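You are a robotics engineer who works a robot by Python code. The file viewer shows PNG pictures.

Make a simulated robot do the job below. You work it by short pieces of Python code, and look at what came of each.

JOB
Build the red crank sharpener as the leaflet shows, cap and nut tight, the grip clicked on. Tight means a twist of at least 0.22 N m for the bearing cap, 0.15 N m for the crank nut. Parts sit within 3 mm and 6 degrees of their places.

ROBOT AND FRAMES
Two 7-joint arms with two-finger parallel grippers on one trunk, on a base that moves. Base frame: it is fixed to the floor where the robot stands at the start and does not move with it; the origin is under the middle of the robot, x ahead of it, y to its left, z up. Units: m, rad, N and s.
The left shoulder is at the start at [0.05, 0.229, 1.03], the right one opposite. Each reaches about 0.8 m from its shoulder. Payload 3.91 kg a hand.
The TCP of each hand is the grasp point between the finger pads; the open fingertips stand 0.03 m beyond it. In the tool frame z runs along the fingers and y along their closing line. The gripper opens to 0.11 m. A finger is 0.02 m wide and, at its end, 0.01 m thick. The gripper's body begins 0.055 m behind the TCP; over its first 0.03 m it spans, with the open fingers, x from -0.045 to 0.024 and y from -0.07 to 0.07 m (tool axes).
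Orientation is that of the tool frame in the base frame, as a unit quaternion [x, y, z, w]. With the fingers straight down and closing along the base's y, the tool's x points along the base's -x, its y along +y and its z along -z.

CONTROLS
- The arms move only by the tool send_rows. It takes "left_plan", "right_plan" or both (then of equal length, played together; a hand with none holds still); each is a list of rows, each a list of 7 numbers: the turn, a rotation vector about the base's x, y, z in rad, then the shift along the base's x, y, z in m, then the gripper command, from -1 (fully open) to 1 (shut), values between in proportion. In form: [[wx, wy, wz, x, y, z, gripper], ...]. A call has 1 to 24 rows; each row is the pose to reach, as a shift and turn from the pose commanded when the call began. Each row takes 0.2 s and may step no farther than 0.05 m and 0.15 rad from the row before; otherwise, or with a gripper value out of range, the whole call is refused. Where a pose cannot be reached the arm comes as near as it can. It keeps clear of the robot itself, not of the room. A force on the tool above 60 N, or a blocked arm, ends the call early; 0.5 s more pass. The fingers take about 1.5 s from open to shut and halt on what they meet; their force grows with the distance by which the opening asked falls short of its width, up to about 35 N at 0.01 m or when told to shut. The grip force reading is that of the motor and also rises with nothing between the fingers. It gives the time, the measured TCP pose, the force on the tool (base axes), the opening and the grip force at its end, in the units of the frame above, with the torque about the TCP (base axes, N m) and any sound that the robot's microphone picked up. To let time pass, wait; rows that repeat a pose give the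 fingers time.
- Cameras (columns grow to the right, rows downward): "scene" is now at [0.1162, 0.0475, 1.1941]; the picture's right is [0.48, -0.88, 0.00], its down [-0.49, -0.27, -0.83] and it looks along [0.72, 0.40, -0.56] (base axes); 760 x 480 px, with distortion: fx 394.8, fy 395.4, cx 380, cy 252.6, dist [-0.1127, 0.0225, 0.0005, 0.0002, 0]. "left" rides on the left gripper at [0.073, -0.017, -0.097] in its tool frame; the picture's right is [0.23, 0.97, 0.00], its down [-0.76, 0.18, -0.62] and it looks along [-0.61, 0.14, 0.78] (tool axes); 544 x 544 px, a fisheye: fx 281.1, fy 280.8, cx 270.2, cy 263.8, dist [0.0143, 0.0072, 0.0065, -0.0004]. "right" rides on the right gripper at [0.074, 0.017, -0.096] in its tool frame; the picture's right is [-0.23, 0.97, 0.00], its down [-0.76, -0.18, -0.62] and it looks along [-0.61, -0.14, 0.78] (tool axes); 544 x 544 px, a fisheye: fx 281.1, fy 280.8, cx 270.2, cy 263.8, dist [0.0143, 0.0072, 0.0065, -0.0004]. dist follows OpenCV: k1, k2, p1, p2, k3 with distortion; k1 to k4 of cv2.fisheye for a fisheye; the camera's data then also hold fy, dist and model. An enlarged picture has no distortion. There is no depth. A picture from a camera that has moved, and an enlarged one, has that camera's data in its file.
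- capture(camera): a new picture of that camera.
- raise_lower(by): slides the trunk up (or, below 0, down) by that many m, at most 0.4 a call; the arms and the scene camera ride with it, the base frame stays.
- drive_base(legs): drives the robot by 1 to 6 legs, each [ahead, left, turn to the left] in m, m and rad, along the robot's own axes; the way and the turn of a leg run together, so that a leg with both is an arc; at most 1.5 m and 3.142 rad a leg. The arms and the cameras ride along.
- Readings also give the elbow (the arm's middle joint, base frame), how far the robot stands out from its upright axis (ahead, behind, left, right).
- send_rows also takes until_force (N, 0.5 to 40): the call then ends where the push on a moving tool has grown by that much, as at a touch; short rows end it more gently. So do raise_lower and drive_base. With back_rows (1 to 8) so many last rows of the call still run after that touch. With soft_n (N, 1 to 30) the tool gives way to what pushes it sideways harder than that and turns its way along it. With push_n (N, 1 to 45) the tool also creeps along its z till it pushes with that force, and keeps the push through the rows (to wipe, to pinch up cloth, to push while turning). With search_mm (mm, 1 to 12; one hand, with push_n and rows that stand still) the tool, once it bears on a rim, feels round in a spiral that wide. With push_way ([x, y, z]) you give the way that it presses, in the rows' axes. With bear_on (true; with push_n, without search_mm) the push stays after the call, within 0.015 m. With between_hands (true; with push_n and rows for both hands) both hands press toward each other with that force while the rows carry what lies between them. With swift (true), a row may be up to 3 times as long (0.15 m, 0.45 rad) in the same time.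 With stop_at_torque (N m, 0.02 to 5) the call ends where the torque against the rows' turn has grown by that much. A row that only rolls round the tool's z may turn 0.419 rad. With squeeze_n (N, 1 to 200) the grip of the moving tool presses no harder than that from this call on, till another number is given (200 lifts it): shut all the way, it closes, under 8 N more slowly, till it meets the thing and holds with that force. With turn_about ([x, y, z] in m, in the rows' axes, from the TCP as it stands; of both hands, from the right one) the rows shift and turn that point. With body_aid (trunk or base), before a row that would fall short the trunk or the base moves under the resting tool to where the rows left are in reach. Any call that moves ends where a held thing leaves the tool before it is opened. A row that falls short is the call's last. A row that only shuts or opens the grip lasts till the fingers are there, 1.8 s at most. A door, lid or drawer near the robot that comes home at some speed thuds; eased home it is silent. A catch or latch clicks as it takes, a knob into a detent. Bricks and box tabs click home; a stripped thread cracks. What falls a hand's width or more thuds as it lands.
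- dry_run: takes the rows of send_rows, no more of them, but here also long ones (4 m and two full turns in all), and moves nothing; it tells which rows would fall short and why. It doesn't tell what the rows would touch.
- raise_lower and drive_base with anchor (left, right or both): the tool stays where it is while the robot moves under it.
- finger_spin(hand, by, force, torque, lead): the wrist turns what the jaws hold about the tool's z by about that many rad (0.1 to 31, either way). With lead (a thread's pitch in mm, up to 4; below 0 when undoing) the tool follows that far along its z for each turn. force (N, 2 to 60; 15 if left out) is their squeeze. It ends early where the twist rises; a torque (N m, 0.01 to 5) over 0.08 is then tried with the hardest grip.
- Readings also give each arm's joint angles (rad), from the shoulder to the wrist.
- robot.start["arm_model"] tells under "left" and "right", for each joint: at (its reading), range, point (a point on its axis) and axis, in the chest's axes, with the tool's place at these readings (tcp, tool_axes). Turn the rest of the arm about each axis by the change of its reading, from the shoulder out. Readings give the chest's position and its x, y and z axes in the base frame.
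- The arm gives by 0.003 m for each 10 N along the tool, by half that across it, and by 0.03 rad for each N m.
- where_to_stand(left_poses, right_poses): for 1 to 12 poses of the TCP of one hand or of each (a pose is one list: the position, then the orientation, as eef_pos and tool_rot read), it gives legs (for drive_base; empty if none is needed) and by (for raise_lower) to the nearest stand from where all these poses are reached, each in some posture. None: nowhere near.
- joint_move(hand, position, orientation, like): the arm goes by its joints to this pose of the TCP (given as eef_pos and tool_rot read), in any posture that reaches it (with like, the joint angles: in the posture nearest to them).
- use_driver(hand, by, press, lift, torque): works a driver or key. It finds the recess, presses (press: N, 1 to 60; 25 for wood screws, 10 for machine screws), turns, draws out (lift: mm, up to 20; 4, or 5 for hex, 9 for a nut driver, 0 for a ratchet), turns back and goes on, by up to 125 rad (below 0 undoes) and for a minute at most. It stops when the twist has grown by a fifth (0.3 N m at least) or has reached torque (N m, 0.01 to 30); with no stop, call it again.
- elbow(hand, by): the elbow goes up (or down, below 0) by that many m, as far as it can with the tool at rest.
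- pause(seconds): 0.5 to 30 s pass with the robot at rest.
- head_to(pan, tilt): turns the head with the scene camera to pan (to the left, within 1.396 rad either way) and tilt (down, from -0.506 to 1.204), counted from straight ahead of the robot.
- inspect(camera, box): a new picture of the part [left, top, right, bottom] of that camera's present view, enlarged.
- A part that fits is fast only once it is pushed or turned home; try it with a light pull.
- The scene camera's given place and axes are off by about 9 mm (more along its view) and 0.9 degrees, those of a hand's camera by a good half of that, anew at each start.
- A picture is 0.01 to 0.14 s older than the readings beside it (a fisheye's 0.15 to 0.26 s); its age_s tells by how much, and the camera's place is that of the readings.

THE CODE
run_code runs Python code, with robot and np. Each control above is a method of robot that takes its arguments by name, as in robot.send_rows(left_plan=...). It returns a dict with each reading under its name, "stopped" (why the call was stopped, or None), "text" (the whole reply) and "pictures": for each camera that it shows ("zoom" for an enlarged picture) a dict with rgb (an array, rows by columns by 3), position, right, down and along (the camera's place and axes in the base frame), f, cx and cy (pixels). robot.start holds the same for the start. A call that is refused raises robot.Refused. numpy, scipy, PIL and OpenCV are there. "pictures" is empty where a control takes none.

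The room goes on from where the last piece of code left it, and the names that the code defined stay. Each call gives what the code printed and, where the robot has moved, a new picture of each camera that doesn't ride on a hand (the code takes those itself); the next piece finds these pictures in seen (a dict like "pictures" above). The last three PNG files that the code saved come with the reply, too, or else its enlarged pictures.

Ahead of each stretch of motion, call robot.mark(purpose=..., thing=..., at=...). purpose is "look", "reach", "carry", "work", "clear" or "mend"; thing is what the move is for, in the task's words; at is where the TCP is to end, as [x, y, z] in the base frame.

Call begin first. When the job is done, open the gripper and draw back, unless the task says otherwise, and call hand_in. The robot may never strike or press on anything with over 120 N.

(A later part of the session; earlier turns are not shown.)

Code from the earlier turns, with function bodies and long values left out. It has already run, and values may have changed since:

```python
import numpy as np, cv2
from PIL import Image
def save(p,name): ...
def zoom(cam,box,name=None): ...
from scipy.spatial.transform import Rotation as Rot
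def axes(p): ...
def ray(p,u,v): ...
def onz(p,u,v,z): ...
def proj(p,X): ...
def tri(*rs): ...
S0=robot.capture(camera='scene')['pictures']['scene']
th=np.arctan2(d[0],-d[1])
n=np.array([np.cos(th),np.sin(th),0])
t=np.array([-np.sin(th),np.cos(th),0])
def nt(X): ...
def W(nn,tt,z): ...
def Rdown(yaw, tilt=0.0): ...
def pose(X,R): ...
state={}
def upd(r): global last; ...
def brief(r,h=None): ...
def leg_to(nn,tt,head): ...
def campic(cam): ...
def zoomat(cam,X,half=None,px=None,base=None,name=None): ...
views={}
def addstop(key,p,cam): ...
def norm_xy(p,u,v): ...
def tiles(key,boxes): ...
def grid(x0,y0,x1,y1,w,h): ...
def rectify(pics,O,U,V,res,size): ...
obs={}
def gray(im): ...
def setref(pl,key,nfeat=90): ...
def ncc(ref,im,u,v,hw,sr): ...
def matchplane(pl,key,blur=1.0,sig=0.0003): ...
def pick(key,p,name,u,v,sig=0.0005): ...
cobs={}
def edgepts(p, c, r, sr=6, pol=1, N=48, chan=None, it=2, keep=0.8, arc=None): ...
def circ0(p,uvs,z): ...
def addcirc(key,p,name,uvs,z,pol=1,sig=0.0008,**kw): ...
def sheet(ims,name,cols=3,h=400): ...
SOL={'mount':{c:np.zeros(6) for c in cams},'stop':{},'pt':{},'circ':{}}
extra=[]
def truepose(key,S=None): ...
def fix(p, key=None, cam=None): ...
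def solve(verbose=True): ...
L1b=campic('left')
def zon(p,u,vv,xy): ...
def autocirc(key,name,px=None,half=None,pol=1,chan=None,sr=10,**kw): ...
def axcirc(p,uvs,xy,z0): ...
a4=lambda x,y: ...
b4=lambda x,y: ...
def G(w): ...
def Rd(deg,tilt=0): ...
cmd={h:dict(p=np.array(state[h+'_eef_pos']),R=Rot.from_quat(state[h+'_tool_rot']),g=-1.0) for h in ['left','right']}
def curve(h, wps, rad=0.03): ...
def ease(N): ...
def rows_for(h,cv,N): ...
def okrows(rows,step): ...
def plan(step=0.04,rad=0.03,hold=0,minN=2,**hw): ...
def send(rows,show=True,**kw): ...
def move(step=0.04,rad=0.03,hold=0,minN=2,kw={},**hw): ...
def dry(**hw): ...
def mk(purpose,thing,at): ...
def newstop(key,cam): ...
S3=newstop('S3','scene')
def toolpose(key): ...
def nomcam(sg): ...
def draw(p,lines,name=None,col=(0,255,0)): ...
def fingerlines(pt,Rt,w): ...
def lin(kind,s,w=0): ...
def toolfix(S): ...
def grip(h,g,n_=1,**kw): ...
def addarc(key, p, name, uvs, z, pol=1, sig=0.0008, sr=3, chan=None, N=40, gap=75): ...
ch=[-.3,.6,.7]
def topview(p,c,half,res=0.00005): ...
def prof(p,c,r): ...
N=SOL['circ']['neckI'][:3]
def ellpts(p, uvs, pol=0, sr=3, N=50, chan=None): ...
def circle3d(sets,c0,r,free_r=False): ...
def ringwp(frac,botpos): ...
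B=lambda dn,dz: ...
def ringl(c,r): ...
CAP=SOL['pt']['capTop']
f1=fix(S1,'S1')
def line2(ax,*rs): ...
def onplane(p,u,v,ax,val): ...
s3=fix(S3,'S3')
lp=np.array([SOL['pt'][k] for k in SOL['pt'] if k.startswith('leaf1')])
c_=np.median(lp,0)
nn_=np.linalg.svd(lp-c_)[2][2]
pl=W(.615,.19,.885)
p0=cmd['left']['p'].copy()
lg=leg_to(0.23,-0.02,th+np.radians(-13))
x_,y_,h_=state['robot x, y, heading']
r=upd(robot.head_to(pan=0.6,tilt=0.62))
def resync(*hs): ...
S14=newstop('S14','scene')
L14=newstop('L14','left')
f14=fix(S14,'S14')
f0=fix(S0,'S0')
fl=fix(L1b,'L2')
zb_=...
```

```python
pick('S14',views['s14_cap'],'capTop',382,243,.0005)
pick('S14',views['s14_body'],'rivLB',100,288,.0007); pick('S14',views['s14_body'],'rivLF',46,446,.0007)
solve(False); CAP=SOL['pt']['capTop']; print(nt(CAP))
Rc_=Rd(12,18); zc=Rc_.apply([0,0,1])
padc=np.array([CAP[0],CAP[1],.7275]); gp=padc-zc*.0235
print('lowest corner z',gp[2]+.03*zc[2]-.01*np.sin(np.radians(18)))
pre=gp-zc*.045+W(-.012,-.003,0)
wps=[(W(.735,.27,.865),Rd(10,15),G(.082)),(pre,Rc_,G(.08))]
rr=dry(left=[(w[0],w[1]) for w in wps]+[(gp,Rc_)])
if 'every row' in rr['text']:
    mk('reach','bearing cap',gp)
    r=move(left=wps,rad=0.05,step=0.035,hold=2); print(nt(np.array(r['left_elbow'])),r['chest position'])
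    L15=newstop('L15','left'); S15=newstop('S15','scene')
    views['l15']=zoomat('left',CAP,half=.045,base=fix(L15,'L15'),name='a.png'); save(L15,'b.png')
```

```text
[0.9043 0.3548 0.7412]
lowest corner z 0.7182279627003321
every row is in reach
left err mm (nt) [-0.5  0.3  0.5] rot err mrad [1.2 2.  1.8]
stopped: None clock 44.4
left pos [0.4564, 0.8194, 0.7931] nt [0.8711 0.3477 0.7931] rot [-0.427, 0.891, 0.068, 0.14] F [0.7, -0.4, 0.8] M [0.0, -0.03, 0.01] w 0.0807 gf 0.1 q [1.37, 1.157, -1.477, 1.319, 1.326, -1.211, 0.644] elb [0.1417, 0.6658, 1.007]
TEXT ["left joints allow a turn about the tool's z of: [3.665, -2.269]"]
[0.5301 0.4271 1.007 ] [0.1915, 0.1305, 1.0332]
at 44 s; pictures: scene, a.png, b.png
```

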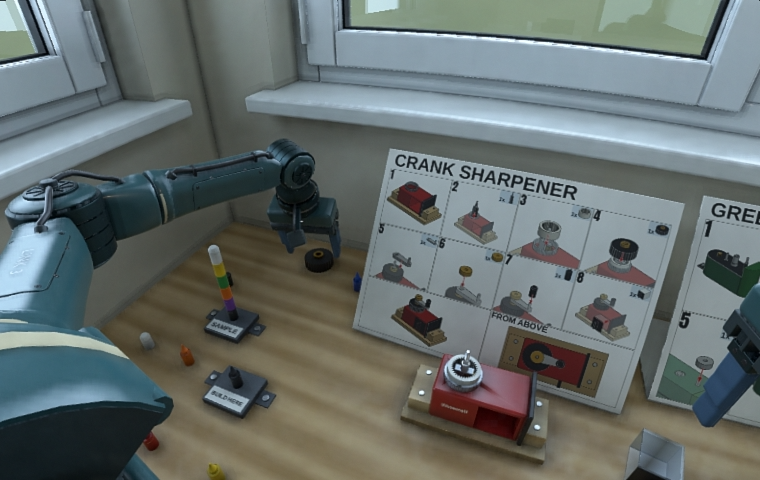

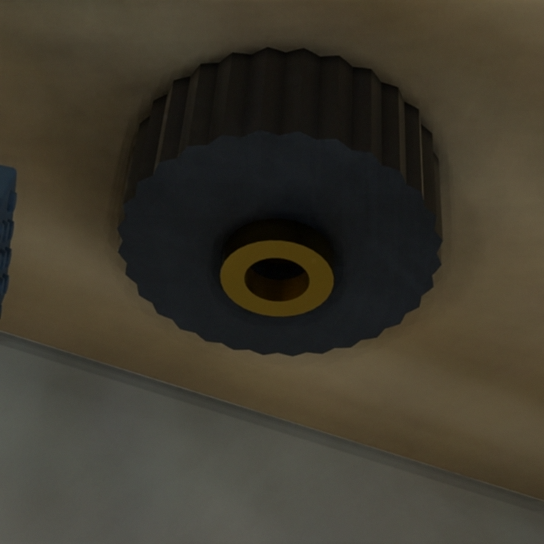

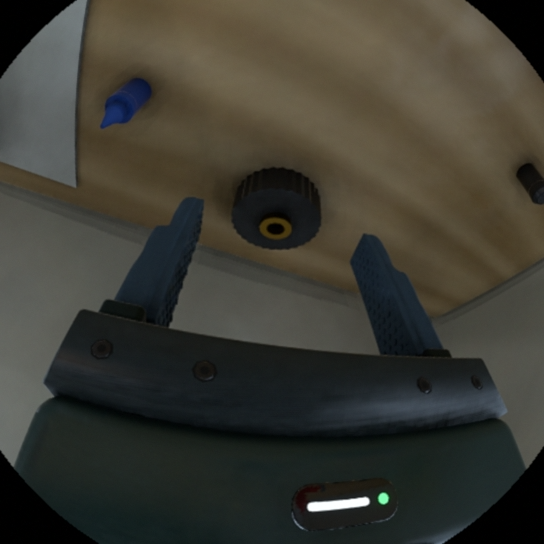

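```python
yel=[.6,.6,-1]
dbg=[]
addarc('L15',views['l15'],'capBush',[(220,275),(240,248),(277,240),(318,252),(334,280),(315,308),(277,316),(235,302),(221,280)],.7412,pol=1,chan=yel)
addarc('S14',views['s14_cap'],'capBush',[(345,243),(360,227),(385,222),(410,228),(420,243),(405,260),(380,265),(355,258),(345,245)],.7412,pol=1,chan=yel)
addarc('S1',views['s1_cap'],'capBush',[(345,212),(358,197),(380,192),(405,198),(416,212),(402,227),(380,232),(355,225),(345,214)],.7412,pol=1,chan=yel)
solve(False); c=SOL['circ']['capBush']; print(nt(c[:3]),c[3]); CAP=c[:3].copy()
l15=fix(views['l15'],'L15')
print('top',axcirc(l15,[(118,250),(160,310),(275,354),(400,325),(441,260),(400,175),(275,132),(160,168)],CAP,.736),'bot',axcirc(l15,[(150,105),(200,66),(275,48),(350,65),(400,95)],CAP,.715))
print('hole',axcirc(l15,[(244,278),(277,258),(309,280),(277,301)],CAP,.741))
views['l15_grip']=zoomat('left',SOL['pt']['gripTop']-[0,0,.012],px=30,base=fix(L15,'L15'),name='a.png')
pt,Rt=toolpose('L15'); print(nt(pt),nt(cmd['left']['p']))
padc=np.array([CAP[0],CAP[1],CAP[2]-.0132]); gp=padc-zc*.0235
wr=gp-zc*.19; el=np.array(state['left_elbow']); sp=W(.7037,.4143,.872)
def segd(a,b,p): u=np.clip((p-a)@(b-a)/((b-a)@(b-a)),0,1); return np.linalg.norm(a+u*(b-a)-p)
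print('forearm axis to pencil top',segd(el+[0,0,-.02],wr,sp))
```

```text
L15 capBush [0.9032 0.3554 0.7412] 0.00998 err 6e-06 37
S14 capBush [0.9044 0.355  0.7412] 0.00999 err 5e-06 33
S1 capBush [0.9041 0.3547 0.7412] 0.00999 err 5e-06 35
[0.9045 0.3553 0.7406] 0.010026466412641554
top (array([0.7355, 0.0286]), np.float64(0.0008208487751128861)) bot (array([0.7156, 0.029 ]), np.float64(0.00038005784382428784))
hole (array([0.7406, 0.0057]), np.float64(5.1061692348398045e-05))
[0.8711 0.3472 0.7928] [0.8715 0.3475 0.7928]
forearm axis to pencil top 0.09023522640746376
at 44 s; pictures: a.png
```

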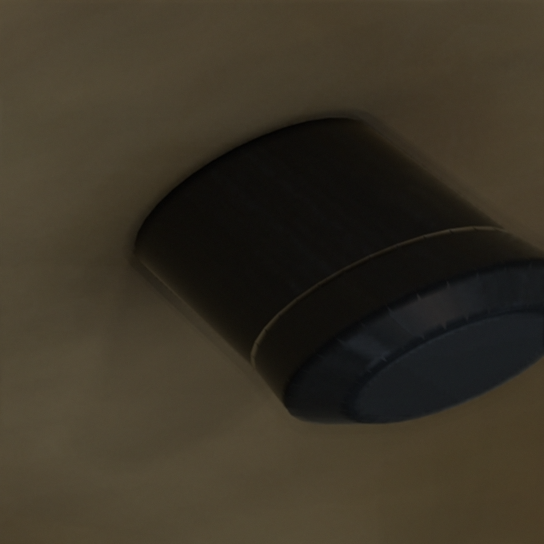

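```python
r=move(left=[(gp-zc*.012,None,G(.076)),(gp+W(.0002,.0002,0),None,G(.074))],step=0.02,rad=0.01)
r=grip('left',1.0)
L16=newstop('L16','left')
views['l16']=zoomat('left',CAP+[0,0,-.008],half=.045,base=fix(L16,'L16'),name='a.png')
```

```text
left err mm (nt) [-1.2  0.2 -0.7] rot err mrad [1.7 3.9 1.9]
stopped: None clock 45.9
left pos [0.4718, 0.8404, 0.749] nt [0.8963 0.3542 0.749 ] rot [-0.427, 0.891, 0.068, 0.139] F [-0.2, 0.6, 0.8] M [0.0, -0.01, -0.05] w 0.0743 gf 0.0 q [1.293, 1.045, -1.475, 1.108, 1.344, -1.112, 0.555] elb [0.1733, 0.6652, 0.9882]
TEXT ["left joints allow a turn about the tool's z of: [3.491, -2.443]"]
left err mm (nt) [-0.8  0.1 -0.5] rot err mrad [1.2 2.  1.8]
stopped: None clock 47.0
left pos [0.472, 0.8404, 0.749] nt [0.8965 0.3541 0.749 ] rot [-0.427, 0.891, 0.068, 0.14] F [-0.9, -0.3, -0.8] M [-0.01, 0.01, 0.01] w 0.0545 gf 35.4 q [1.293, 1.045, -1.473, 1.108, 1.344, -1.112, 0.555] elb [0.1733, 0.6652, 0.9882]
TEXT ["left joints allow a turn about the tool's z of: [3.491, -2.443]"]
at 47 s; pictures: scene, a.png
```

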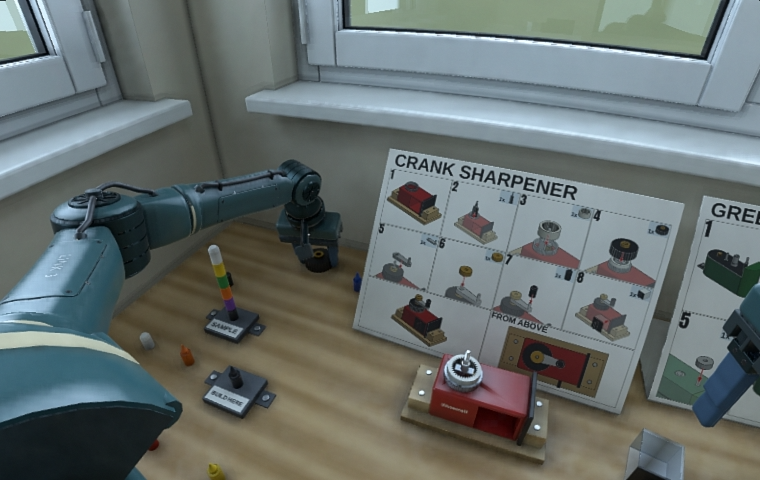

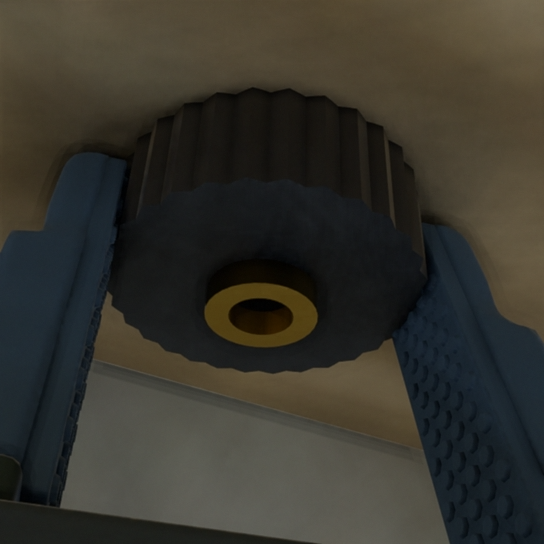

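```python
def held(key,X):
    pt,Rt=toolpose(key); return Rt.T@(X-pt)
l16=fix(views['l16'],'L16')
e=ellpts(l16,[(205,312),(225,290),(262,283),(300,291),(318,315),(300,340),(262,347),(222,336),(206,316)],pol=1,chan=yel)
x=circle3d([(l16,e,0,None)],CAP,.01002); capT=held('L16',x[:3]); print(capT)
N=SOL['circ']['neckI'][:3].copy()
Rp=Rd(-30,18); tcp_for=lambda X,R,off: X-R.apply(off)
p0=cmd['left']['p'].copy()
h1=tcp_for(np.array([N[0],N[1],.876]),Rp,capT); h2=tcp_for(np.array([N[0],N[1],.846]),Rp,capT)
wps=[(p0+W(-.008,-.002,.035),None),(W(.80,.31,.835),Rd(8,18)),(W(.70,.22,.88),Rd(-8,18)),(h1,Rp),(h2,Rp)]
rr=dry(left=[(w[0],w[1] or Rc_) for w in wps])
if 'every row' in rr['text']:
    mk('carry','bearing cap',tcp_for(np.array([N[0],N[1],.818]),Rp,capT))
    r=move(left=wps,rad=0.014,step=0.035,hold=2)
    L17=newstop('L17','left'); S17=newstop('S17','scene'); R17=newstop('R17','right')
    views['l17']=zoomat('left',N+[0,0,.03],half=.045,base=fix(L17,'L17'),name='a.png')
    views['s17']=zoomat('scene',N+[0,0,.025],half=.045,base=fix(S17,'S17'),name='b.png')
    views['r17']=zoomat('right',N+[0,0,.025],half=.05,base=fix(R17,'R17'),name='c.png')
```

```text
centre-neck mm [228.52 333.11 -56.86] axis leans to (n,t) deg [-0.14 -0.16] r 0.01002 res 1.8e-05
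[-0.0047 -0.0001  0.0104]
every row is in reach
left err mm (nt) [0.1 1.  0.6] rot err mrad [ 2.2  0.9 -1. ]
stopped: None clock 50.9
left pos [0.5031, 0.4447, 0.855] nt [0.6709 0.0275 0.855 ] rot [-0.078, 0.985, 0.013, 0.155] F [-0.5, -0.8, -0.8] M [-0.02, -0.02, -0.01] w 0.0545 gf 35.1 q [1.496, 0.843, -1.482, 2.176, 1.279, -1.468, 1.042] elb [0.2365, 0.6527, 1.0203]
TEXT ["left joints allow a turn about the tool's z of: [4.014, -1.92]"]
at 51 s; pictures: scene, a.png, b.png, c.png
```

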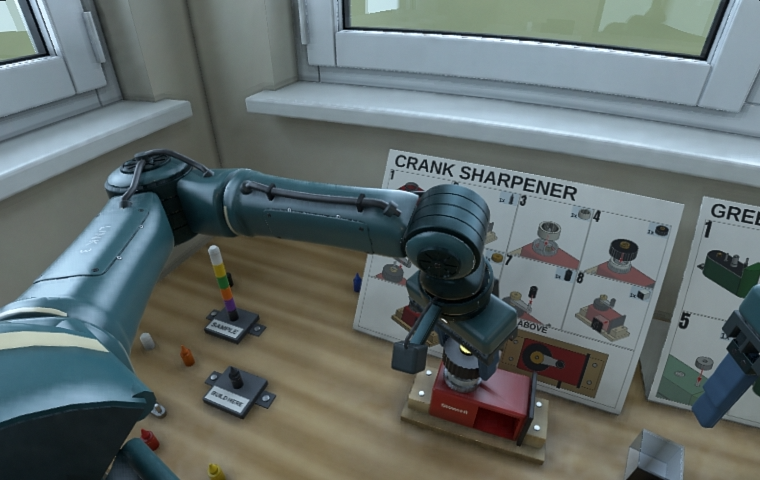

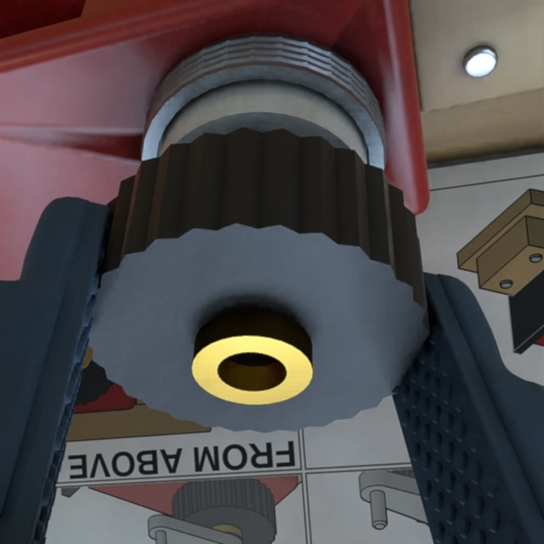

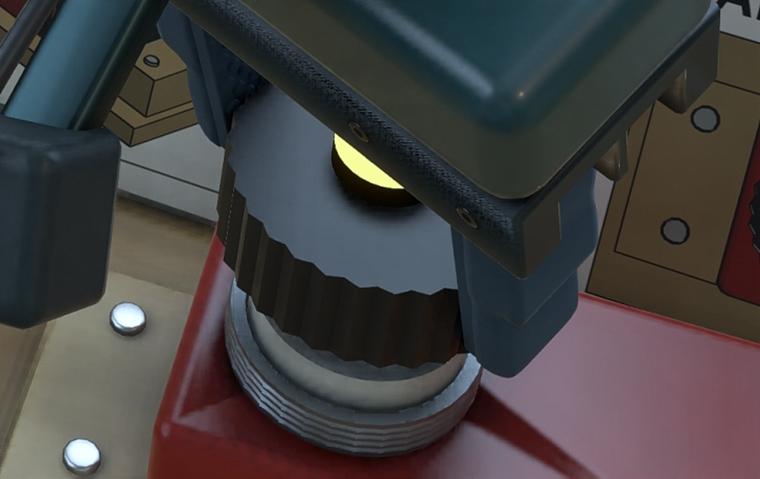

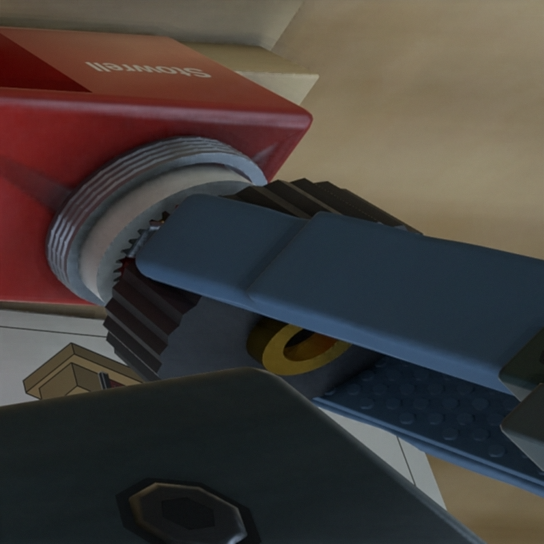

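```python
dbg=[]
addarc('L14',views['l14_body'],'ringS',[(243,270),(265,218),(320,201),(400,233),(450,310),(455,365),(420,411),(350,405)],.805,pol=1,sr=4)
addarc('S14',views['s14_body'],'ringS',[(330,153),(270,180),(245,240),(280,315),(390,359),(470,335),(499,275),(470,202),(430,170)],.805,pol=1,sr=4)
pick('L14',views['l14_body'],'tip14',271,380.5,.0007); pick('S14',views['s14_body'],'tip14',398,130.5,.0005)
pick('L17',views['l17'],'rivLB',480,62,.001); pick('S17',views['s17'],'rivLB',128,318,.0007); pick('S17',views['s17'],'rivLF',81.5,456,.0007)
tiles('S17',grid(340,150,700,420,190,120)); matchplane('leaf1','S17')
tiles('L17',grid(100,130,500,360,140,140)); matchplane('leaf1','L17')
solve(False)
print('ringS',nt(SOL['circ']['ringS'][:3]-SOL['circ']['neckI'][:3])*1e3,SOL['circ']['ringS'][3],'tip',nt(SOL['pt']['tip14']-SOL['circ']['neckI'][:3])*1e3)
addarc('L17',views['l17'],'ringS',[(180,142),(215,120),(262,112),(310,122),(345,145)],.805,pol=0,sr=3,N=25)
addarc('L17',views['l17'],'neckO',[(142,150),(165,100),(210,73),(262,65),(320,77),(365,112),(384,160)],.797,pol=1,sr=2,chan=ch)
addarc('S17',views['s17'],'ringS',[(262,310),(290,352),(340,376),(390,381),(435,368)],.805,pol=0,sr=3,N=25)
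addarc('S17',views['s17'],'neckO',[(231,295),(243,355),(295,406),(370,427),(440,410),(478,368)],.797,pol=1,sr=2,chan=ch)
addarc('R17',views['r17'],'neckO',[(95,303),(67,265),(78,220),(120,178),(180,154),(235,155),(262,178)],.797,pol=1,sr=2,chan=ch)
tiles('R17',grid(0,180,544,340,140,140)); matchplane('leaf1','R17'); matchplane('leaf2','R17')
solve(False); sheet(dbg,'a.png',4); dbg=[]
N=SOL['circ']['neckI'][:3].copy()
l17=fix(views['l17'],'L17'); s17=fix(views['s17'],'S17'); r17=fix(views['r17'],'R17')
e1=ellpts(l17,[(192,368),(212,343),(252,335),(293,343),(313,370),(293,397),(252,405),(210,395),(193,372)],pol=1,chan=yel)
e1i=ellpts(l17,[(218,371),(230,357),(252,352),(275,357),(287,372),(275,386),(252,391),(228,385),(218,373)],pol=-1,chan=yel)
e2=ellpts(s17,[(334,135),(337,155),(350,172),(370,184),(385,187),(402,187)],pol=1,chan=yel,N=25)
e3=ellpts(r17,[(283,329),(267,345),(262,360),(272,372),(295,374),(325,363),(345,348)],pol=1,chan=yel,N=25)
x=circle3d([(l17,e1,0,None)],N+[0,0,.049],.01002)
x=circle3d([(l17,e1,0,None),(s17,e2,0,None)],N+[0,0,.049],.01002)
x=circle3d([(l17,e1,0,None),(s17,e2,0,None),(r17,e3,0,None)],N+[0,0,.049],.01002,free_r=True)
print('in hand',held('L17',x[:3]),capT)
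pt,Rt=toolpose('L17'); print('by hand offset',nt(pt+Rt@capT-N)*1e3)
```

```text
L14 ringS [0.6775 0.0229 0.805 ] 0.02091 err 5e-06 37
S14 ringS [0.6774 0.0223 0.805 ] 0.02095 err 1e-05 34
leaf1 S17 51 res px 0.09
leaf1 L17 24 res px 0.45
ringS [ 0.5532 -0.1675  7.8568] 0.02101627579466701 tip [-0.4156 -0.5697 39.7683]
L17 ringS [0.6772 0.0226 0.805 ] 0.02073 err 1.1e-05 25
L17 neckO [0.6769 0.0226 0.797 ] 0.02417 err 4.5e-05 39
S17 ringS [0.6771 0.0223 0.805 ] 0.02092 err 8e-06 22
S17 neckO [0.6766 0.0224 0.797 ] 0.02421 err 2.9e-05 36
R17 neckO [0.6766 0.0203 0.797 ] 0.0245 err 6.5e-05 32
leaf1 R17 7 res px 0.65
leaf2 R17 no H
centre-neck mm [-0.3   0.13 49.26] axis leans to (n,t) deg [-0.32  0.13] r 0.01002 res 1.2e-05
centre-neck mm [-0.22  0.11 49.21] axis leans to (n,t) deg [-0.3  0.2] r 0.01002 res 2.7e-05
centre-neck mm [-0.18  0.1  49.18] axis leans to (n,t) deg [-0.26  0.17] r 0.01004 res 3.9e-05
in hand [-0.0046 -0.0002  0.0103] [-0.0047 -0.0001  0.0104]
by hand offset [-0.0286  0.0708 49.0737]
at 51 s; pictures: a.png
```

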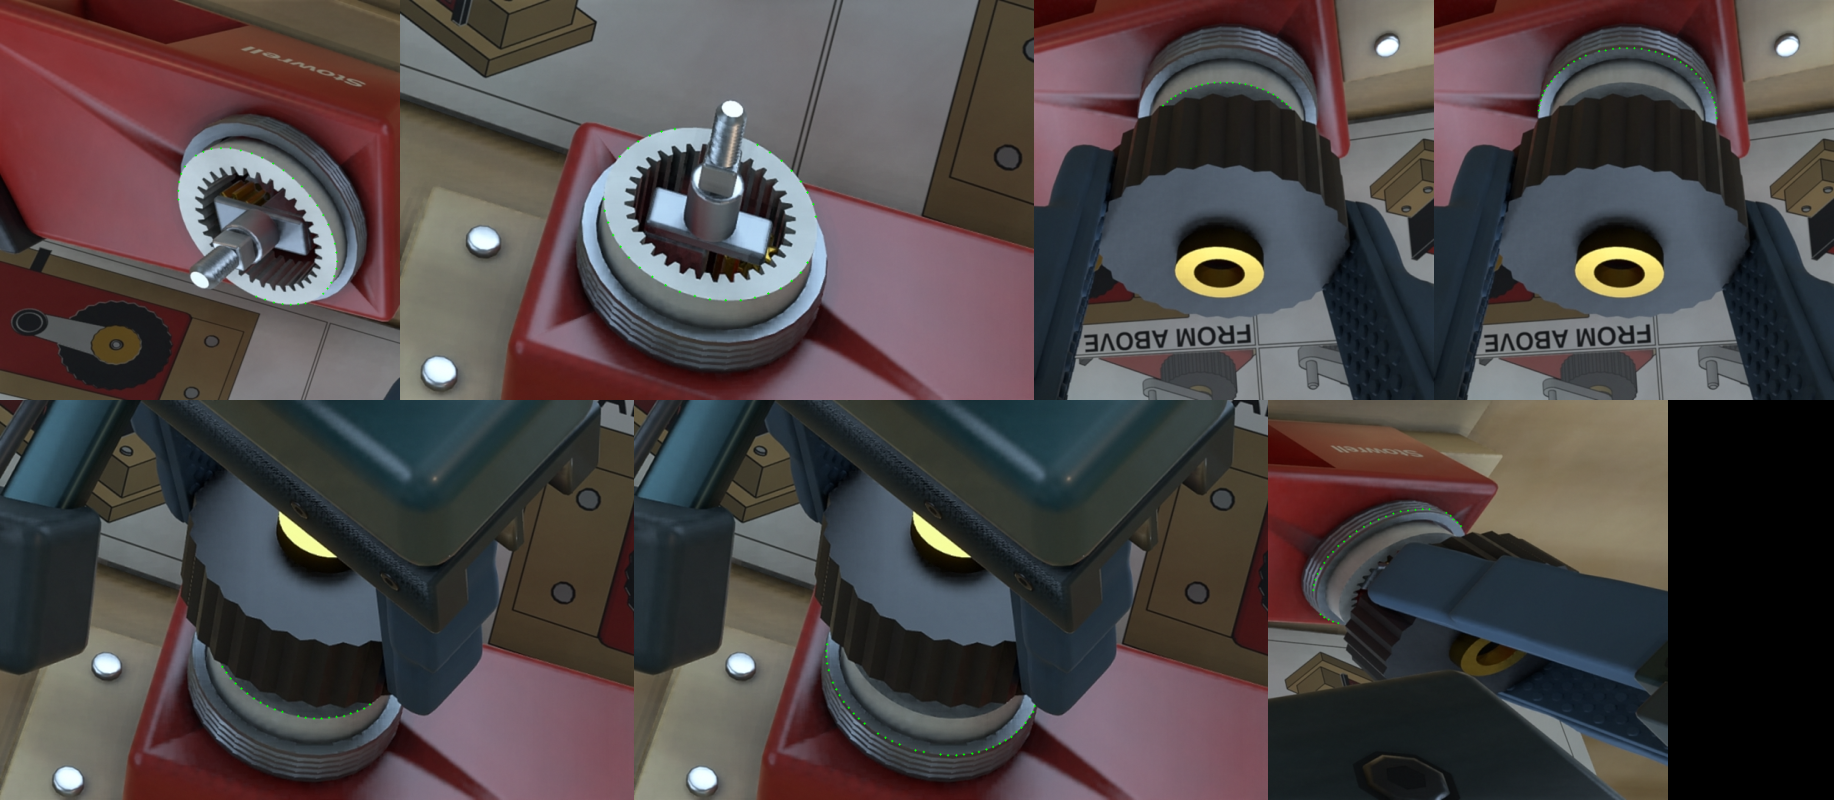

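```python
p0=cmd['left']['p'].copy()
r=move(left=[(p0+W(.0001,-.0002,-.034),None)],step=0.003,kw=dict(until_force=4))
L18=newstop('L18','left')
views['l18']=zoomat('left',N+[0,0,.015],half=.045,base=fix(L18,'L18'),name='a.png')
views['s18']=zoomat('scene',N+[0,0,.01],half=.045,base=fix(S17,'S17'),name='b.png')
views['r18']=zoomat('right',N+[0,0,.01],half=.05,base=fix(R17,'R17'),name='c.png')
```

```text
left err mm (nt) [ 0.6 -0.3 11.5] rot err mrad [ 2.2  0.9 -1. ]
stopped: stopped in row 11 (left hand): the force on the tool changed by as much as was asked; the commanded pose now lies on the row's line, as far along as the tool got clock 53.6
left pos [0.5043, 0.4441, 0.8321] nt [0.6715 0.0263 0.8321] rot [-0.078, 0.985, 0.013, 0.155] F [-0.4, 0.3, -0.1] M [0.02, 0.01, 0.04] w 0.0545 gf 34.7 q [1.45, 0.84, -1.508, 2.169, 1.218, -1.435, 1.047] elb [0.2396, 0.6522, 1.0056]
TEXT ["left joints allow a turn about the tool's z of: [4.189, -2.269]", "stopped in row 11 (left hand): the force on the tool changed by as much as was asked; the commanded pose now lies on the row's line, as far along as the tool got"]
at 54 s; pictures: scene, a.png, b.png, c.png
```

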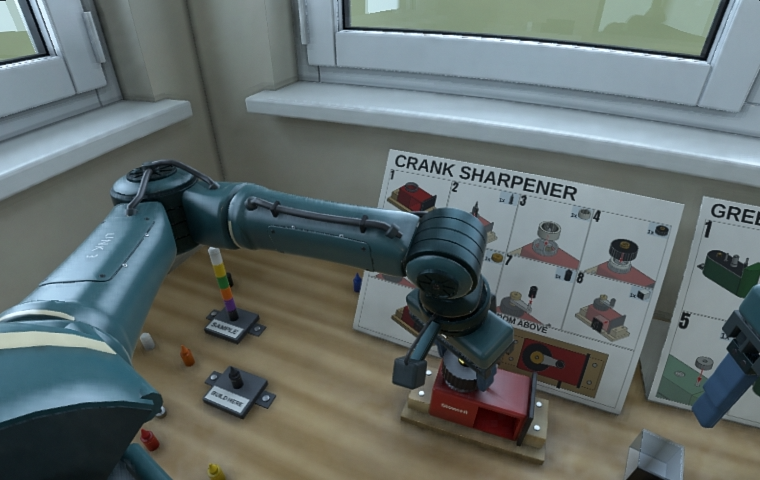

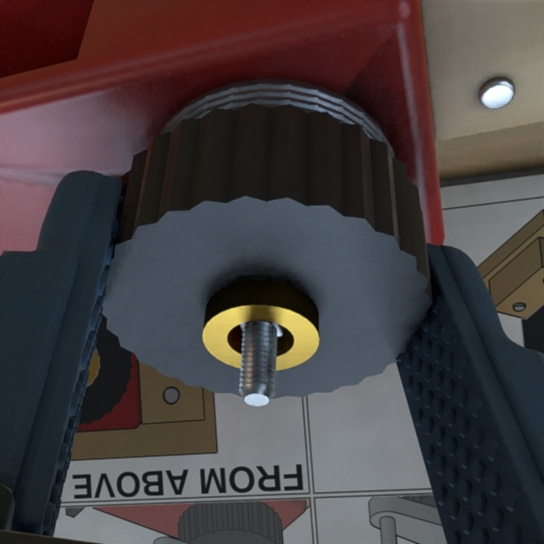

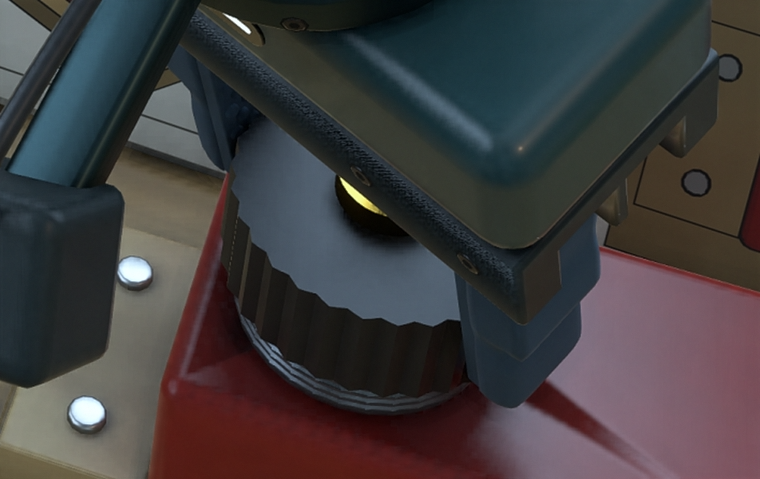

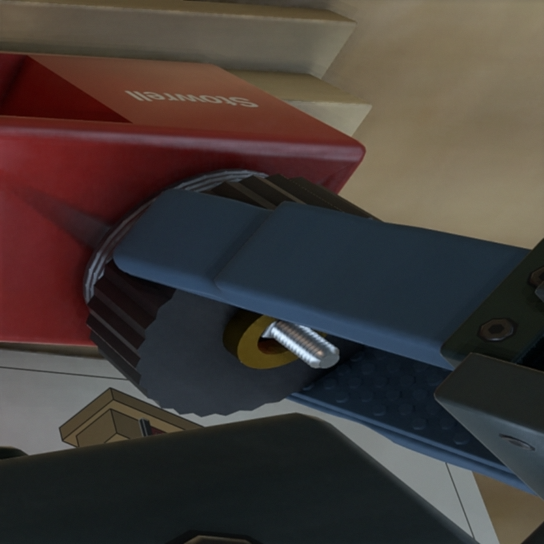

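```python
pick('L18',views['l18'],'rivLB',497,93,.001)
tiles('L18',grid(100,130,500,360,140,140)); matchplane('leaf1','L18'); solve(False)
l18=fix(views['l18'],'L18'); r18=fix(views['r18'],'R17')
e1=ellpts(l18,[(240,369),(215,358),(203,335),(222,313),(261,305),(300,314),(320,340),(305,362),(280,371)],pol=1,chan=yel)
x=circle3d([(l18,e1,0,None)],N+[0,0,.026],.01002); print(held('L18',x[:3]))
print('tip',nt(tri(ray(l18,257,400),ray(r18,331,358))[0]-N)*1e3); save(views['l18'],'a.png')
```

```text
leaf1 L18 11 res px 0.77
centre-neck mm [ 0.57 -0.64 27.41] axis leans to (n,t) deg [-0.28  0.19] r 0.01002 res 1.7e-05
[-0.0045 -0.0002  0.0102]
tip [-0.8908  0.109  40.8542]
at 54 s; pictures: a.png
```

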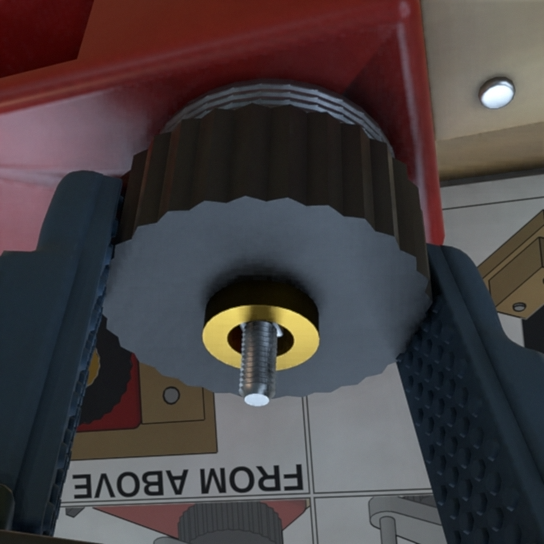

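```python
def bright(p,k=1.8,g=.8): return (np.clip(p['rgb']/255*k,0,1)**g*255).astype(np.uint8)
views['l18b']=zoomat('left',N+[0,0,.029],px=30,base=fix(L18,'L18')); Image.fromarray(bright(views['l18b'],1.5)).save('a.png')
views['r18b']=zoomat('right',N+[0,0,.029],px=24,base=fix(R17,'R17')); Image.fromarray(bright(views['r18b'],1.5)).save('b.png')
print(SOL['stop']['L18']*1e3)
```

```text
[ 0.5755  0.442  -0.257   0.4091 -0.1326 -0.7044]
at 54 s; pictures: a.png, b.png
```

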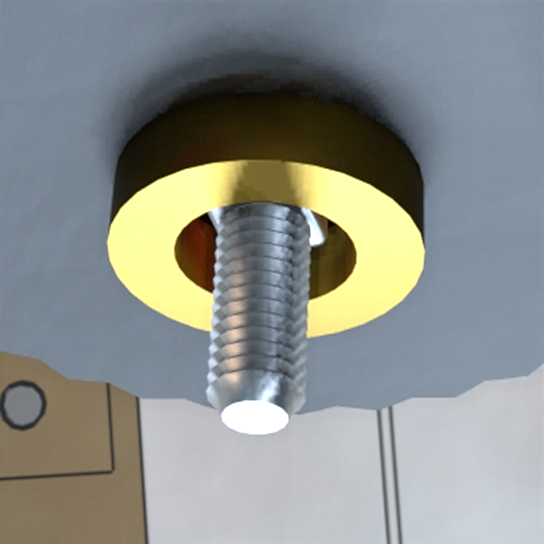

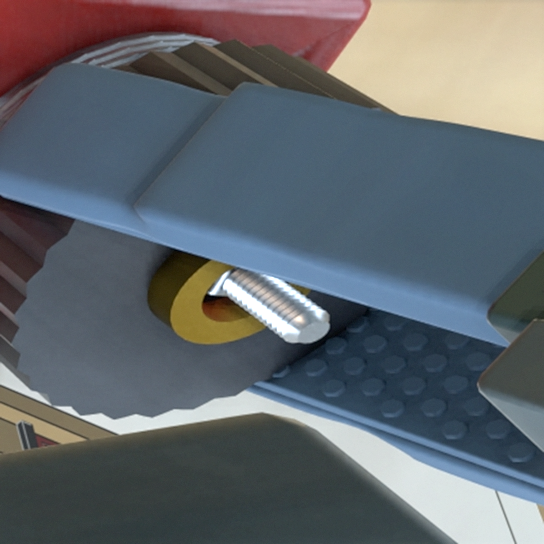

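```python
R18=newstop('R18','right'); S18=newstop('S18','scene'); dbg=[]
tiles('S18',grid(340,150,700,420,190,120)); matchplane('leaf1','S18')
tiles('R18',grid(0,180,544,340,140,140)); matchplane('leaf1','R18')
pick('S18',views['s18'],'rivLB',135,272,.0007); pick('S18',views['s18'],'rivLF',87,413.5,.0007)
pick('R17',views['r17'],'blkL',318,75,.001); pick('R18',views['r18'],'blkL',371,106,.001)
addarc('L18',views['l18b'],'bush18',[(208,332),(140,303),(108,250),(150,186),(265,159),(380,190),(425,260),(390,312),(310,337)],.824,pol=1,chan=yel)
addarc('R18',views['r18b'],'bush18',[(210,262),(182,288),(171,315),(185,339),(215,344),(245,337),(265,327)],.824,pol=1,chan=yel)
pick('L18',views['l18b'],'tip18',255,417,.0004); pick('R18',views['r18b'],'tip18',315,331,.0007)
e2=ellpts(fix(views['s18'],'S18'),[(340,179),(345,190),(354,201),(365,209),(378,214),(385,216)],pol=1,chan=yel,N=15,sr=2)
cobs[('S18','bush18')]=(np.array([norm_xy(views['s18'],u,v) for u,v in e2]),.0008)
extra.append(lambda S: np.array([(S['circ']['bush18'][3]-.01002)/2e-5,(S['pt']['tip18'][2]-S['pt']['tip14'][2])/1e-4]))
solve(False); sheet(dbg,'a.png'); dbg=[]
N=SOL['circ']['neckI'][:3].copy()
print('bush',nt(SOL['circ']['bush18'][:3]-N)*1e3,'tip',nt(SOL['pt']['tip18']-N)*1e3,'tip14',nt(SOL['pt']['tip14']-N)*1e3)
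for k in ['L18','R17','R18','S18']: print(k,np.round(SOL['stop'][k]*1e3,1))
```

```text
leaf1 S18 54 res px 0.06
leaf1 R18 no H
L18 bush18 [0.6777 0.0218 0.824 ] 0.01 err 1.6e-05 40
R18 bush18 [0.6784 0.0223 0.824 ] 0.01002 err 4e-06 39
bush [-1.1234  0.0577 27.5562] tip [-2.3891  0.3235 39.8765] tip14 [-0.4488 -0.5764 39.8779]
L18 [-0.4  0.2 -2.   4.7 -7.3 -2.3]
R17 [ 0.2  0.8  2.3 -3.9  5.4 -3.6]
R18 [-1.4 -0.3 -0.2 -1.4  0.6  1.7]
S18 [ 0.9  0.1  1.2 -1.4  2.2  0. ]
at 54 s; pictures: a.png
```

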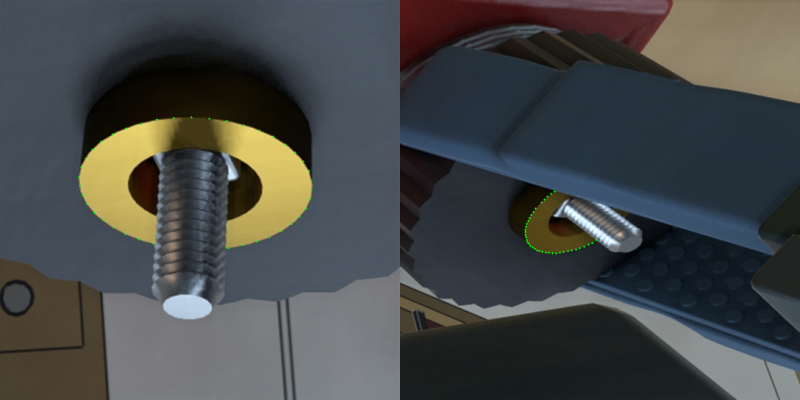

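```python
cobs.pop(('S18','bush18')); extra.pop()
for k in [k for k in obs if k[0] in('R17','R14') and k[1].startswith('leaf')]: obs.pop(k)
extra.append(lambda S: np.array([(S['circ']['bush18'][3]-.01002)/2e-5]))
for k in ['L18','R17','R18','S18']: SOL['stop'][k]=np.zeros(6)
solve(False); N=SOL['circ']['neckI'][:3].copy()
print('bush',nt(SOL['circ']['bush18'][:3]-N)*1e3,'tip',nt(SOL['pt']['tip18']-N)*1e3,'tip14',nt(SOL['pt']['tip14']-N)*1e3)
for k in ['L18','R17','R18','S18']: print(k,np.round(SOL['stop'][k]*1e3,1))
b=SOL['circ']['bush18'][:3]
for key,v,nm in [('S18','s18','a'),('R18','r18','b'),('L18','l18','c')]:
    p=fix(views[v],key); p['rgb']=bright(p,1.6)
    im=draw(p,[ringl(b,.01),ringl(b-[0,0,.005],.0288),ringl(b-[0,0,.025],.0288)]); p['rgb']=im
    draw(p,[ringl(N-[0,0,.0105],.0245)],nm+'.png',(255,255,0))
```

```text
bush [ 0.8571 -0.6771 27.4829] tip [-0.3322 -0.4202 39.9833] tip14 [-0.4301 -0.5468 39.8897]
L18 [ 0.5  0.5 -0.2  0.2  0.2 -0.6]
R17 [-0.6  1.2 -0.2  1.2  0.6  0.3]
R18 [ 0.1 -0.2 -0.2 -1.   0.2  0.4]
S18 [-0.1 -0.3 -0.2 -0.1 -0.4 -0.1]
at 54 s; pictures: a.png, b.png, c.png
```

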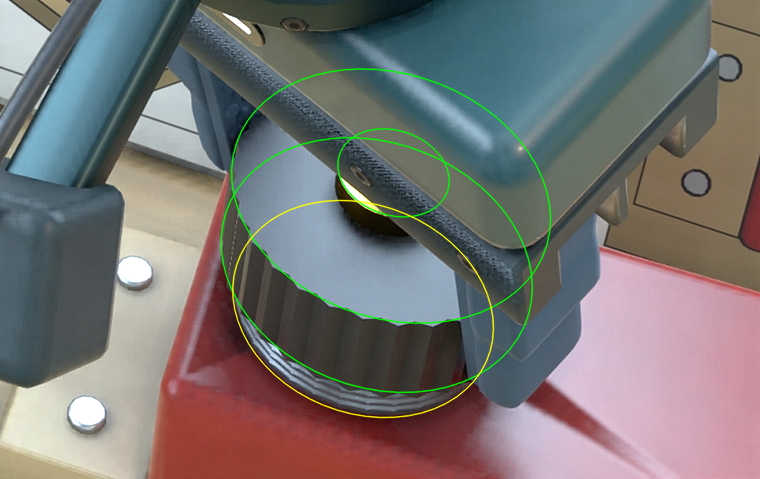

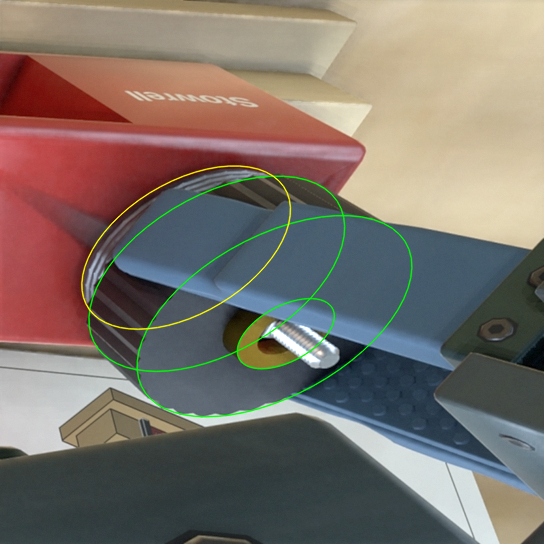

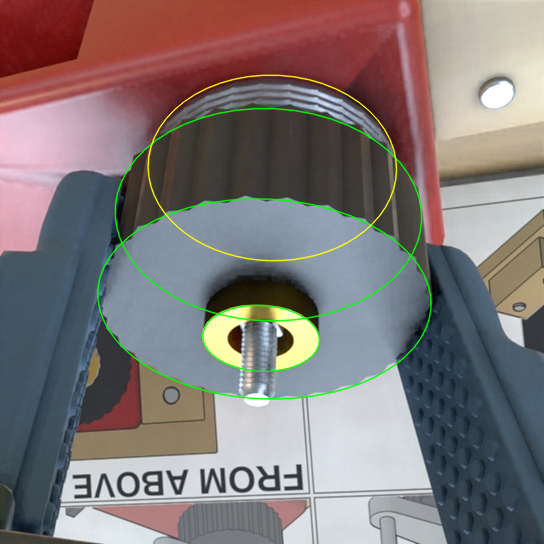

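```python
p0=cmd['left']['p'].copy(); d=W(-.001,.00045,0)
rows=[[0,0,0,*map(float,d+[0,0,z]),1.0] for z in [0,0,-.001,-.002,-.0035,-.005,-.0065,-.008,-.0095,-.011]]
r=send({'left':rows},until_force=4)
L19=newstop('L19','left')
views['l19']=zoomat('left',N+[0,0,.015],half=.045,base=fix(L19,'L19'),name='a.png')
views['s19']=zoomat('scene',N+[0,0,.01],half=.045,base=fix(S17,'S17'),name='b.png')
views['r19']=zoomat('right',N+[0,0,.029],px=24,base=fix(R17,'R17')); Image.fromarray(bright(views['r19'],1.5)).save('c.png')
```

```text
left err mm (nt) [-1.5 -0.9 12.3] rot err mrad [ 2.2  0.9 -1. ]
stopped: stopped in row 5 (left hand): the force on the tool changed by as much as was asked; the commanded pose now lies on the row's line, as far along as the tool got clock 55.2
left pos [0.5026, 0.4422, 0.8334] nt [0.6689 0.0259 0.8334] rot [-0.078, 0.985, 0.013, 0.155] F [-0.1, -0.8, 0.3] M [-0.02, 0.02, 0.01] w 0.0545 gf 34.3 q [1.449, 0.843, -1.508, 2.176, 1.216, -1.436, 1.049] elb [0.2385, 0.6498, 1.0068]
TEXT ["left joints allow a turn about the tool's z of: [4.189, -2.269]", "stopped in row 5 (left hand): the force on the tool changed by as much as was asked; the commanded pose now lies on the row's line, as far along as the tool got"]
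at 55 s; pictures: scene, a.png, b.png, c.png
```

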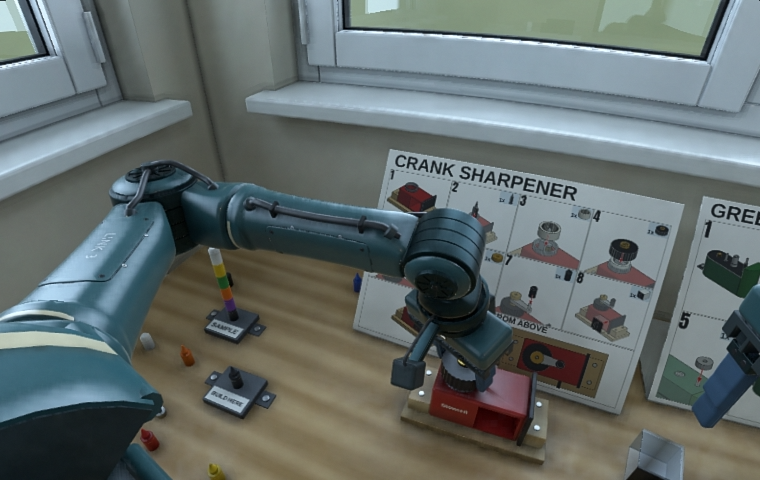

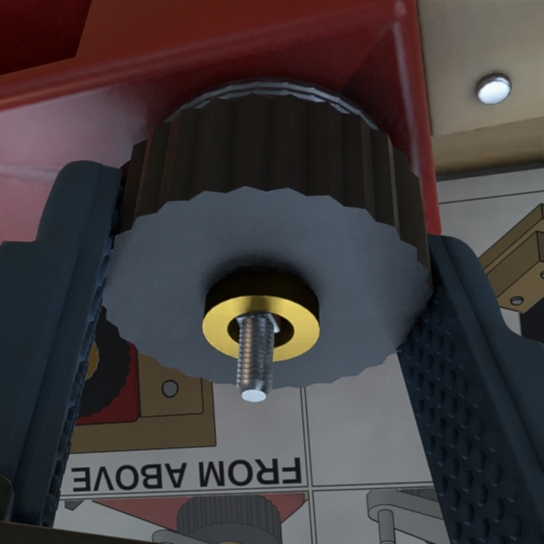

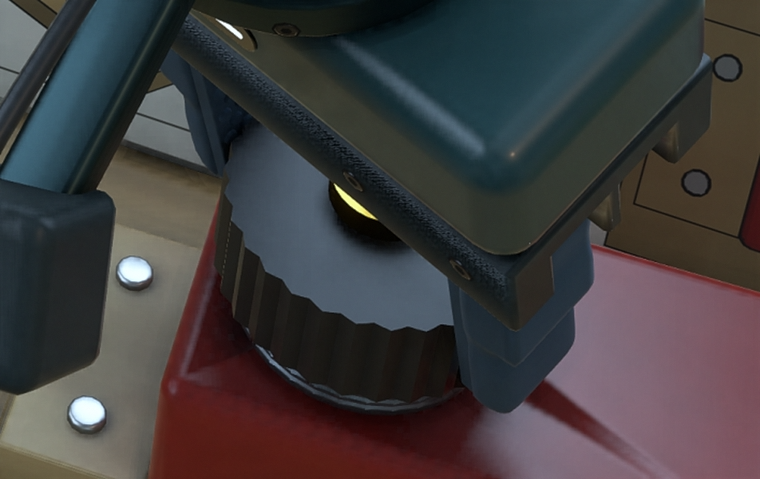

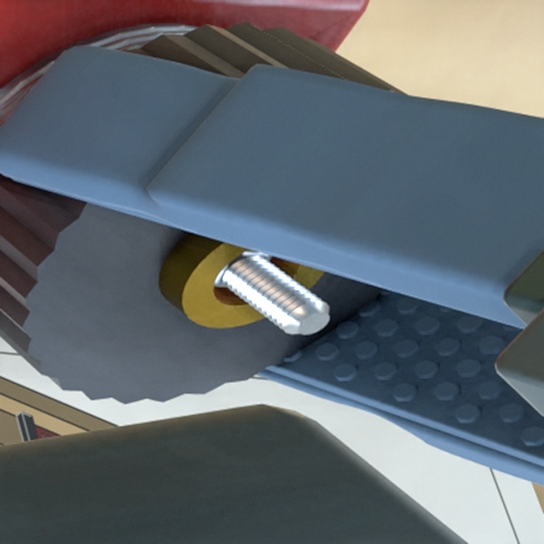

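```python
views['l19b']=zoomat('left',N+[0,0,.029],px=30,base=fix(L19,'L19')); Image.fromarray(bright(views['l19b'],1.5)).save('a.png')
pick('L19',views['l19'],'rivLB',493,89,.001)
tiles('L19',grid(100,130,500,360,140,140)); matchplane('leaf1','L19'); dbg=[]
addarc('L19',views['l19'],'bush19',[(236,358),(213,347),(203,325),(222,303),(261,295),(300,304),(320,330),(305,352),(277,361)],.824,pol=1,chan=yel,sr=4)
addarc('R18',views['r19'],'bush19',[(222,244),(194,270),(182,298),(196,322),(226,328),(250,324),(268,317)],.824,pol=1,chan=yel,sr=4)
pick('L19',views['l19'],'tip19',254,395.5,.0005); pick('R18',views['r19'],'tip19',315,322,.0007)
extra.append(lambda S: np.array([(S['circ']['bush19'][3]-.01002)/2e-5]))
solve(False); N=SOL['circ']['neckI'][:3].copy()
print('bush',nt(SOL['circ']['bush19'][:3]-N)*1e3,'tip',nt(SOL['pt']['tip19']-N)*1e3)
for k in ['L19','R18']: print(k,np.round(SOL['stop'][k]*1e3,1))
l19=fix(views['l19'],'L19')
e1=ellpts(l19,[(236,358),(213,347),(203,325),(222,303),(261,295),(300,304),(320,330),(305,352),(277,361)],pol=1,chan=yel,sr=4)
x=circle3d([(l19,e1,0,None)],N+[0,0,.026],.01002); print(held('L19',x[:3]))
```

```text
leaf1 L19 14 res px 0.95
L19 bush19 [0.6744 0.0229 0.824 ] 0.00985 err 1e-05 37
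R18 bush19 [0.6763 0.0221 0.824 ] 0.00998 err 7e-06 39
bush [-0.9937  0.2685 27.562 ] tip [-0.6293 -0.3536 40.0638]
L19 [-0.2  0.3  0.9 -0.8 -0.5  0.5]
R18 [-0.  -0.2 -0.2 -0.9  0.4  0.6]
centre-neck mm [-0.9   0.24 27.51] axis leans to (n,t) deg [-0.33  0.13] r 0.01002 res 1.7e-05
[-0.0047 -0.0001  0.0106]
at 55 s; pictures: a.png
```

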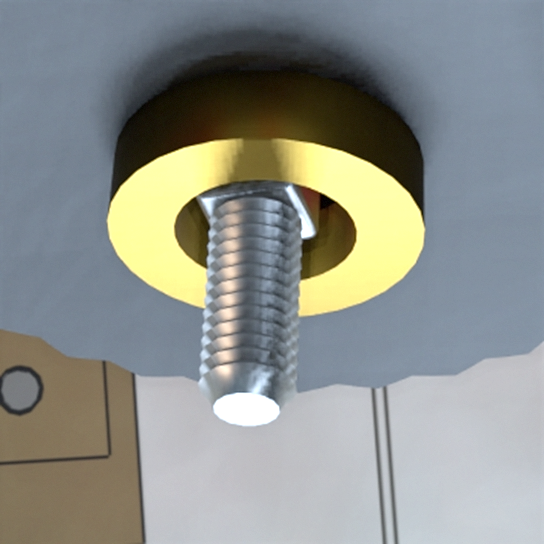

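```python
d=W(.0008,-.0004,0)
r=send({'left':[[0,0,0,*map(float,d),1.0]]*2})
L20=newstop('L20','left')
views['l20']=zoomat('left',N+[0,0,.015],half=.045,base=fix(L20,'L20'),name='a.png')
def track(pa,pb,uv,hw=22,sr=25):
    # find in pb the patch round uv of pa (same camera, small motion)
    x0=norm_xy(pa,*uv); g=np.array([x0[0]*pb['f']+pb['cx'],x0[1]*pb['f']+pb['cy']]); s=pb['f']/pa['f']
    M=np.array([[1/s,0,uv[0]-hw/s],[0,1/s,uv[1]-hw/s]]); T=cv2.warpAffine(gray(pa['rgb']),M,(2*hw+1,2*hw+1),flags=cv2.INTER_CUBIC|cv2.WARP_INVERSE_MAP,borderMode=cv2.BORDER_REPLICATE)
    M=np.array([[1,0,g[0]-hw-sr],[0,1,g[1]-hw-sr]],float); I=cv2.warpAffine(gray(pb['rgb']),M,(2*(hw+sr)+1,)*2,flags=cv2.INTER_CUBIC|cv2.WARP_INVERSE_MAP,borderMode=cv2.BORDER_REPLICATE)
    C=cv2.matchTemplate(I,T,cv2.TM_CCOEFF_NORMED); _,mx,_,(x,y)=cv2.minMaxLoc(C); dx=dy=0
    if 0<x<2*sr: dx=.5*(C[y,x-1]-C[y,x+1])/(C[y,x-1]-2*C[y,x]+C[y,x+1])
    if 0<y<2*sr: dy=.5*(C[y-1,x]-C[y+1,x])/(C[y-1,x]-2*C[y,x]+C[y+1,x])
    return g+[x+dx-sr,y+dy-sr],mx
views['r20']=zoomat('right',N+[0,0,.029],px=24,base=fix(R17,'R17')); Image.fromarray(bright(views['r20'],1.5)).save('b.png')
uv,q=track(views['l19'],views['l20'],(493,89)); pick('L20',views['l20'],'rivLB',*uv,.001); print(uv,q)
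uv,q=track(views['l19'],views['l20'],(254,395.5),hw=12); pick('L20',views['l20'],'tip20',*uv,.0005); print(uv,q)
uv,q=track(views['r19'],views['r20'],(315,322),hw=16); pick('R18',views['r20'],'tip20',*uv,.0007); print(uv,q)
uv,q=track(views['l19'],views['l20'],(222,315),hw=22); sh=uv-[222,315]
tiles('L20',grid(100,130,500,360,140,140)); matchplane('leaf1','L20')
addarc('L20',views['l20'],'bush20',np.array([(236,358),(213,347),(203,325),(222,303),(261,295),(300,304),(320,330),(305,352),(277,361)])+sh,.824,pol=1,chan=yel,sr=4)
uv,q=track(views['r19'],views['r20'],(190,305),hw=22); sh=uv-[190,305]
addarc('R18',views['r20'],'bush20',np.array([(222,244),(194,270),(182,298),(196,322),(226,328),(250,324),(268,317)])+sh,.824,pol=1,chan=yel,sr=4)
extra.append(lambda S: np.array([(S['circ']['bush20'][3]-.01002)/2e-5]))
solve(False); N=SOL['circ']['neckI'][:3].copy(); dbg=[]
print('bush',nt(SOL['circ']['bush20'][:3]-N)*1e3,'tip',nt(SOL['pt']['tip20']-N)*1e3)
```

```text
left err mm (nt) [ 1.3  0.9 -1.3] rot err mrad [ 2.2  0.9 -1. ]
stopped: None clock 55.9
left pos [0.5039, 0.4439, 0.8321] nt [0.671  0.0264 0.8321] rot [-0.078, 0.985, 0.013, 0.155] F [0.3, -0.9, -0.3] M [0.03, 0.03, -0.01] w 0.0545 gf 34.7 q [1.449, 0.843, -1.506, 2.173, 1.218, -1.435, 1.047] elb [0.2385, 0.6498, 1.0068]
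TEXT ["left joints allow a turn about the tool's z of: [4.189, -2.269]"]
[501.1738  92.8833] 0.9883657693862915
[260.3305 404.7724] 0.9942044019699097
[313.482  324.2513] 0.9892817139625549
leaf1 L20 16 res px 0.82
L20 bush20 [0.6772 0.0232 0.824 ] 0.01009 err 8e-06 36
R18 bush20 [0.6769 0.0222 0.824 ] 0.00998 err 1e-06 36
bush [-0.107   0.4032 27.6677] tip [-0.1031 -0.1032 40.1694]
at 56 s; pictures: scene, a.png, b.png
```

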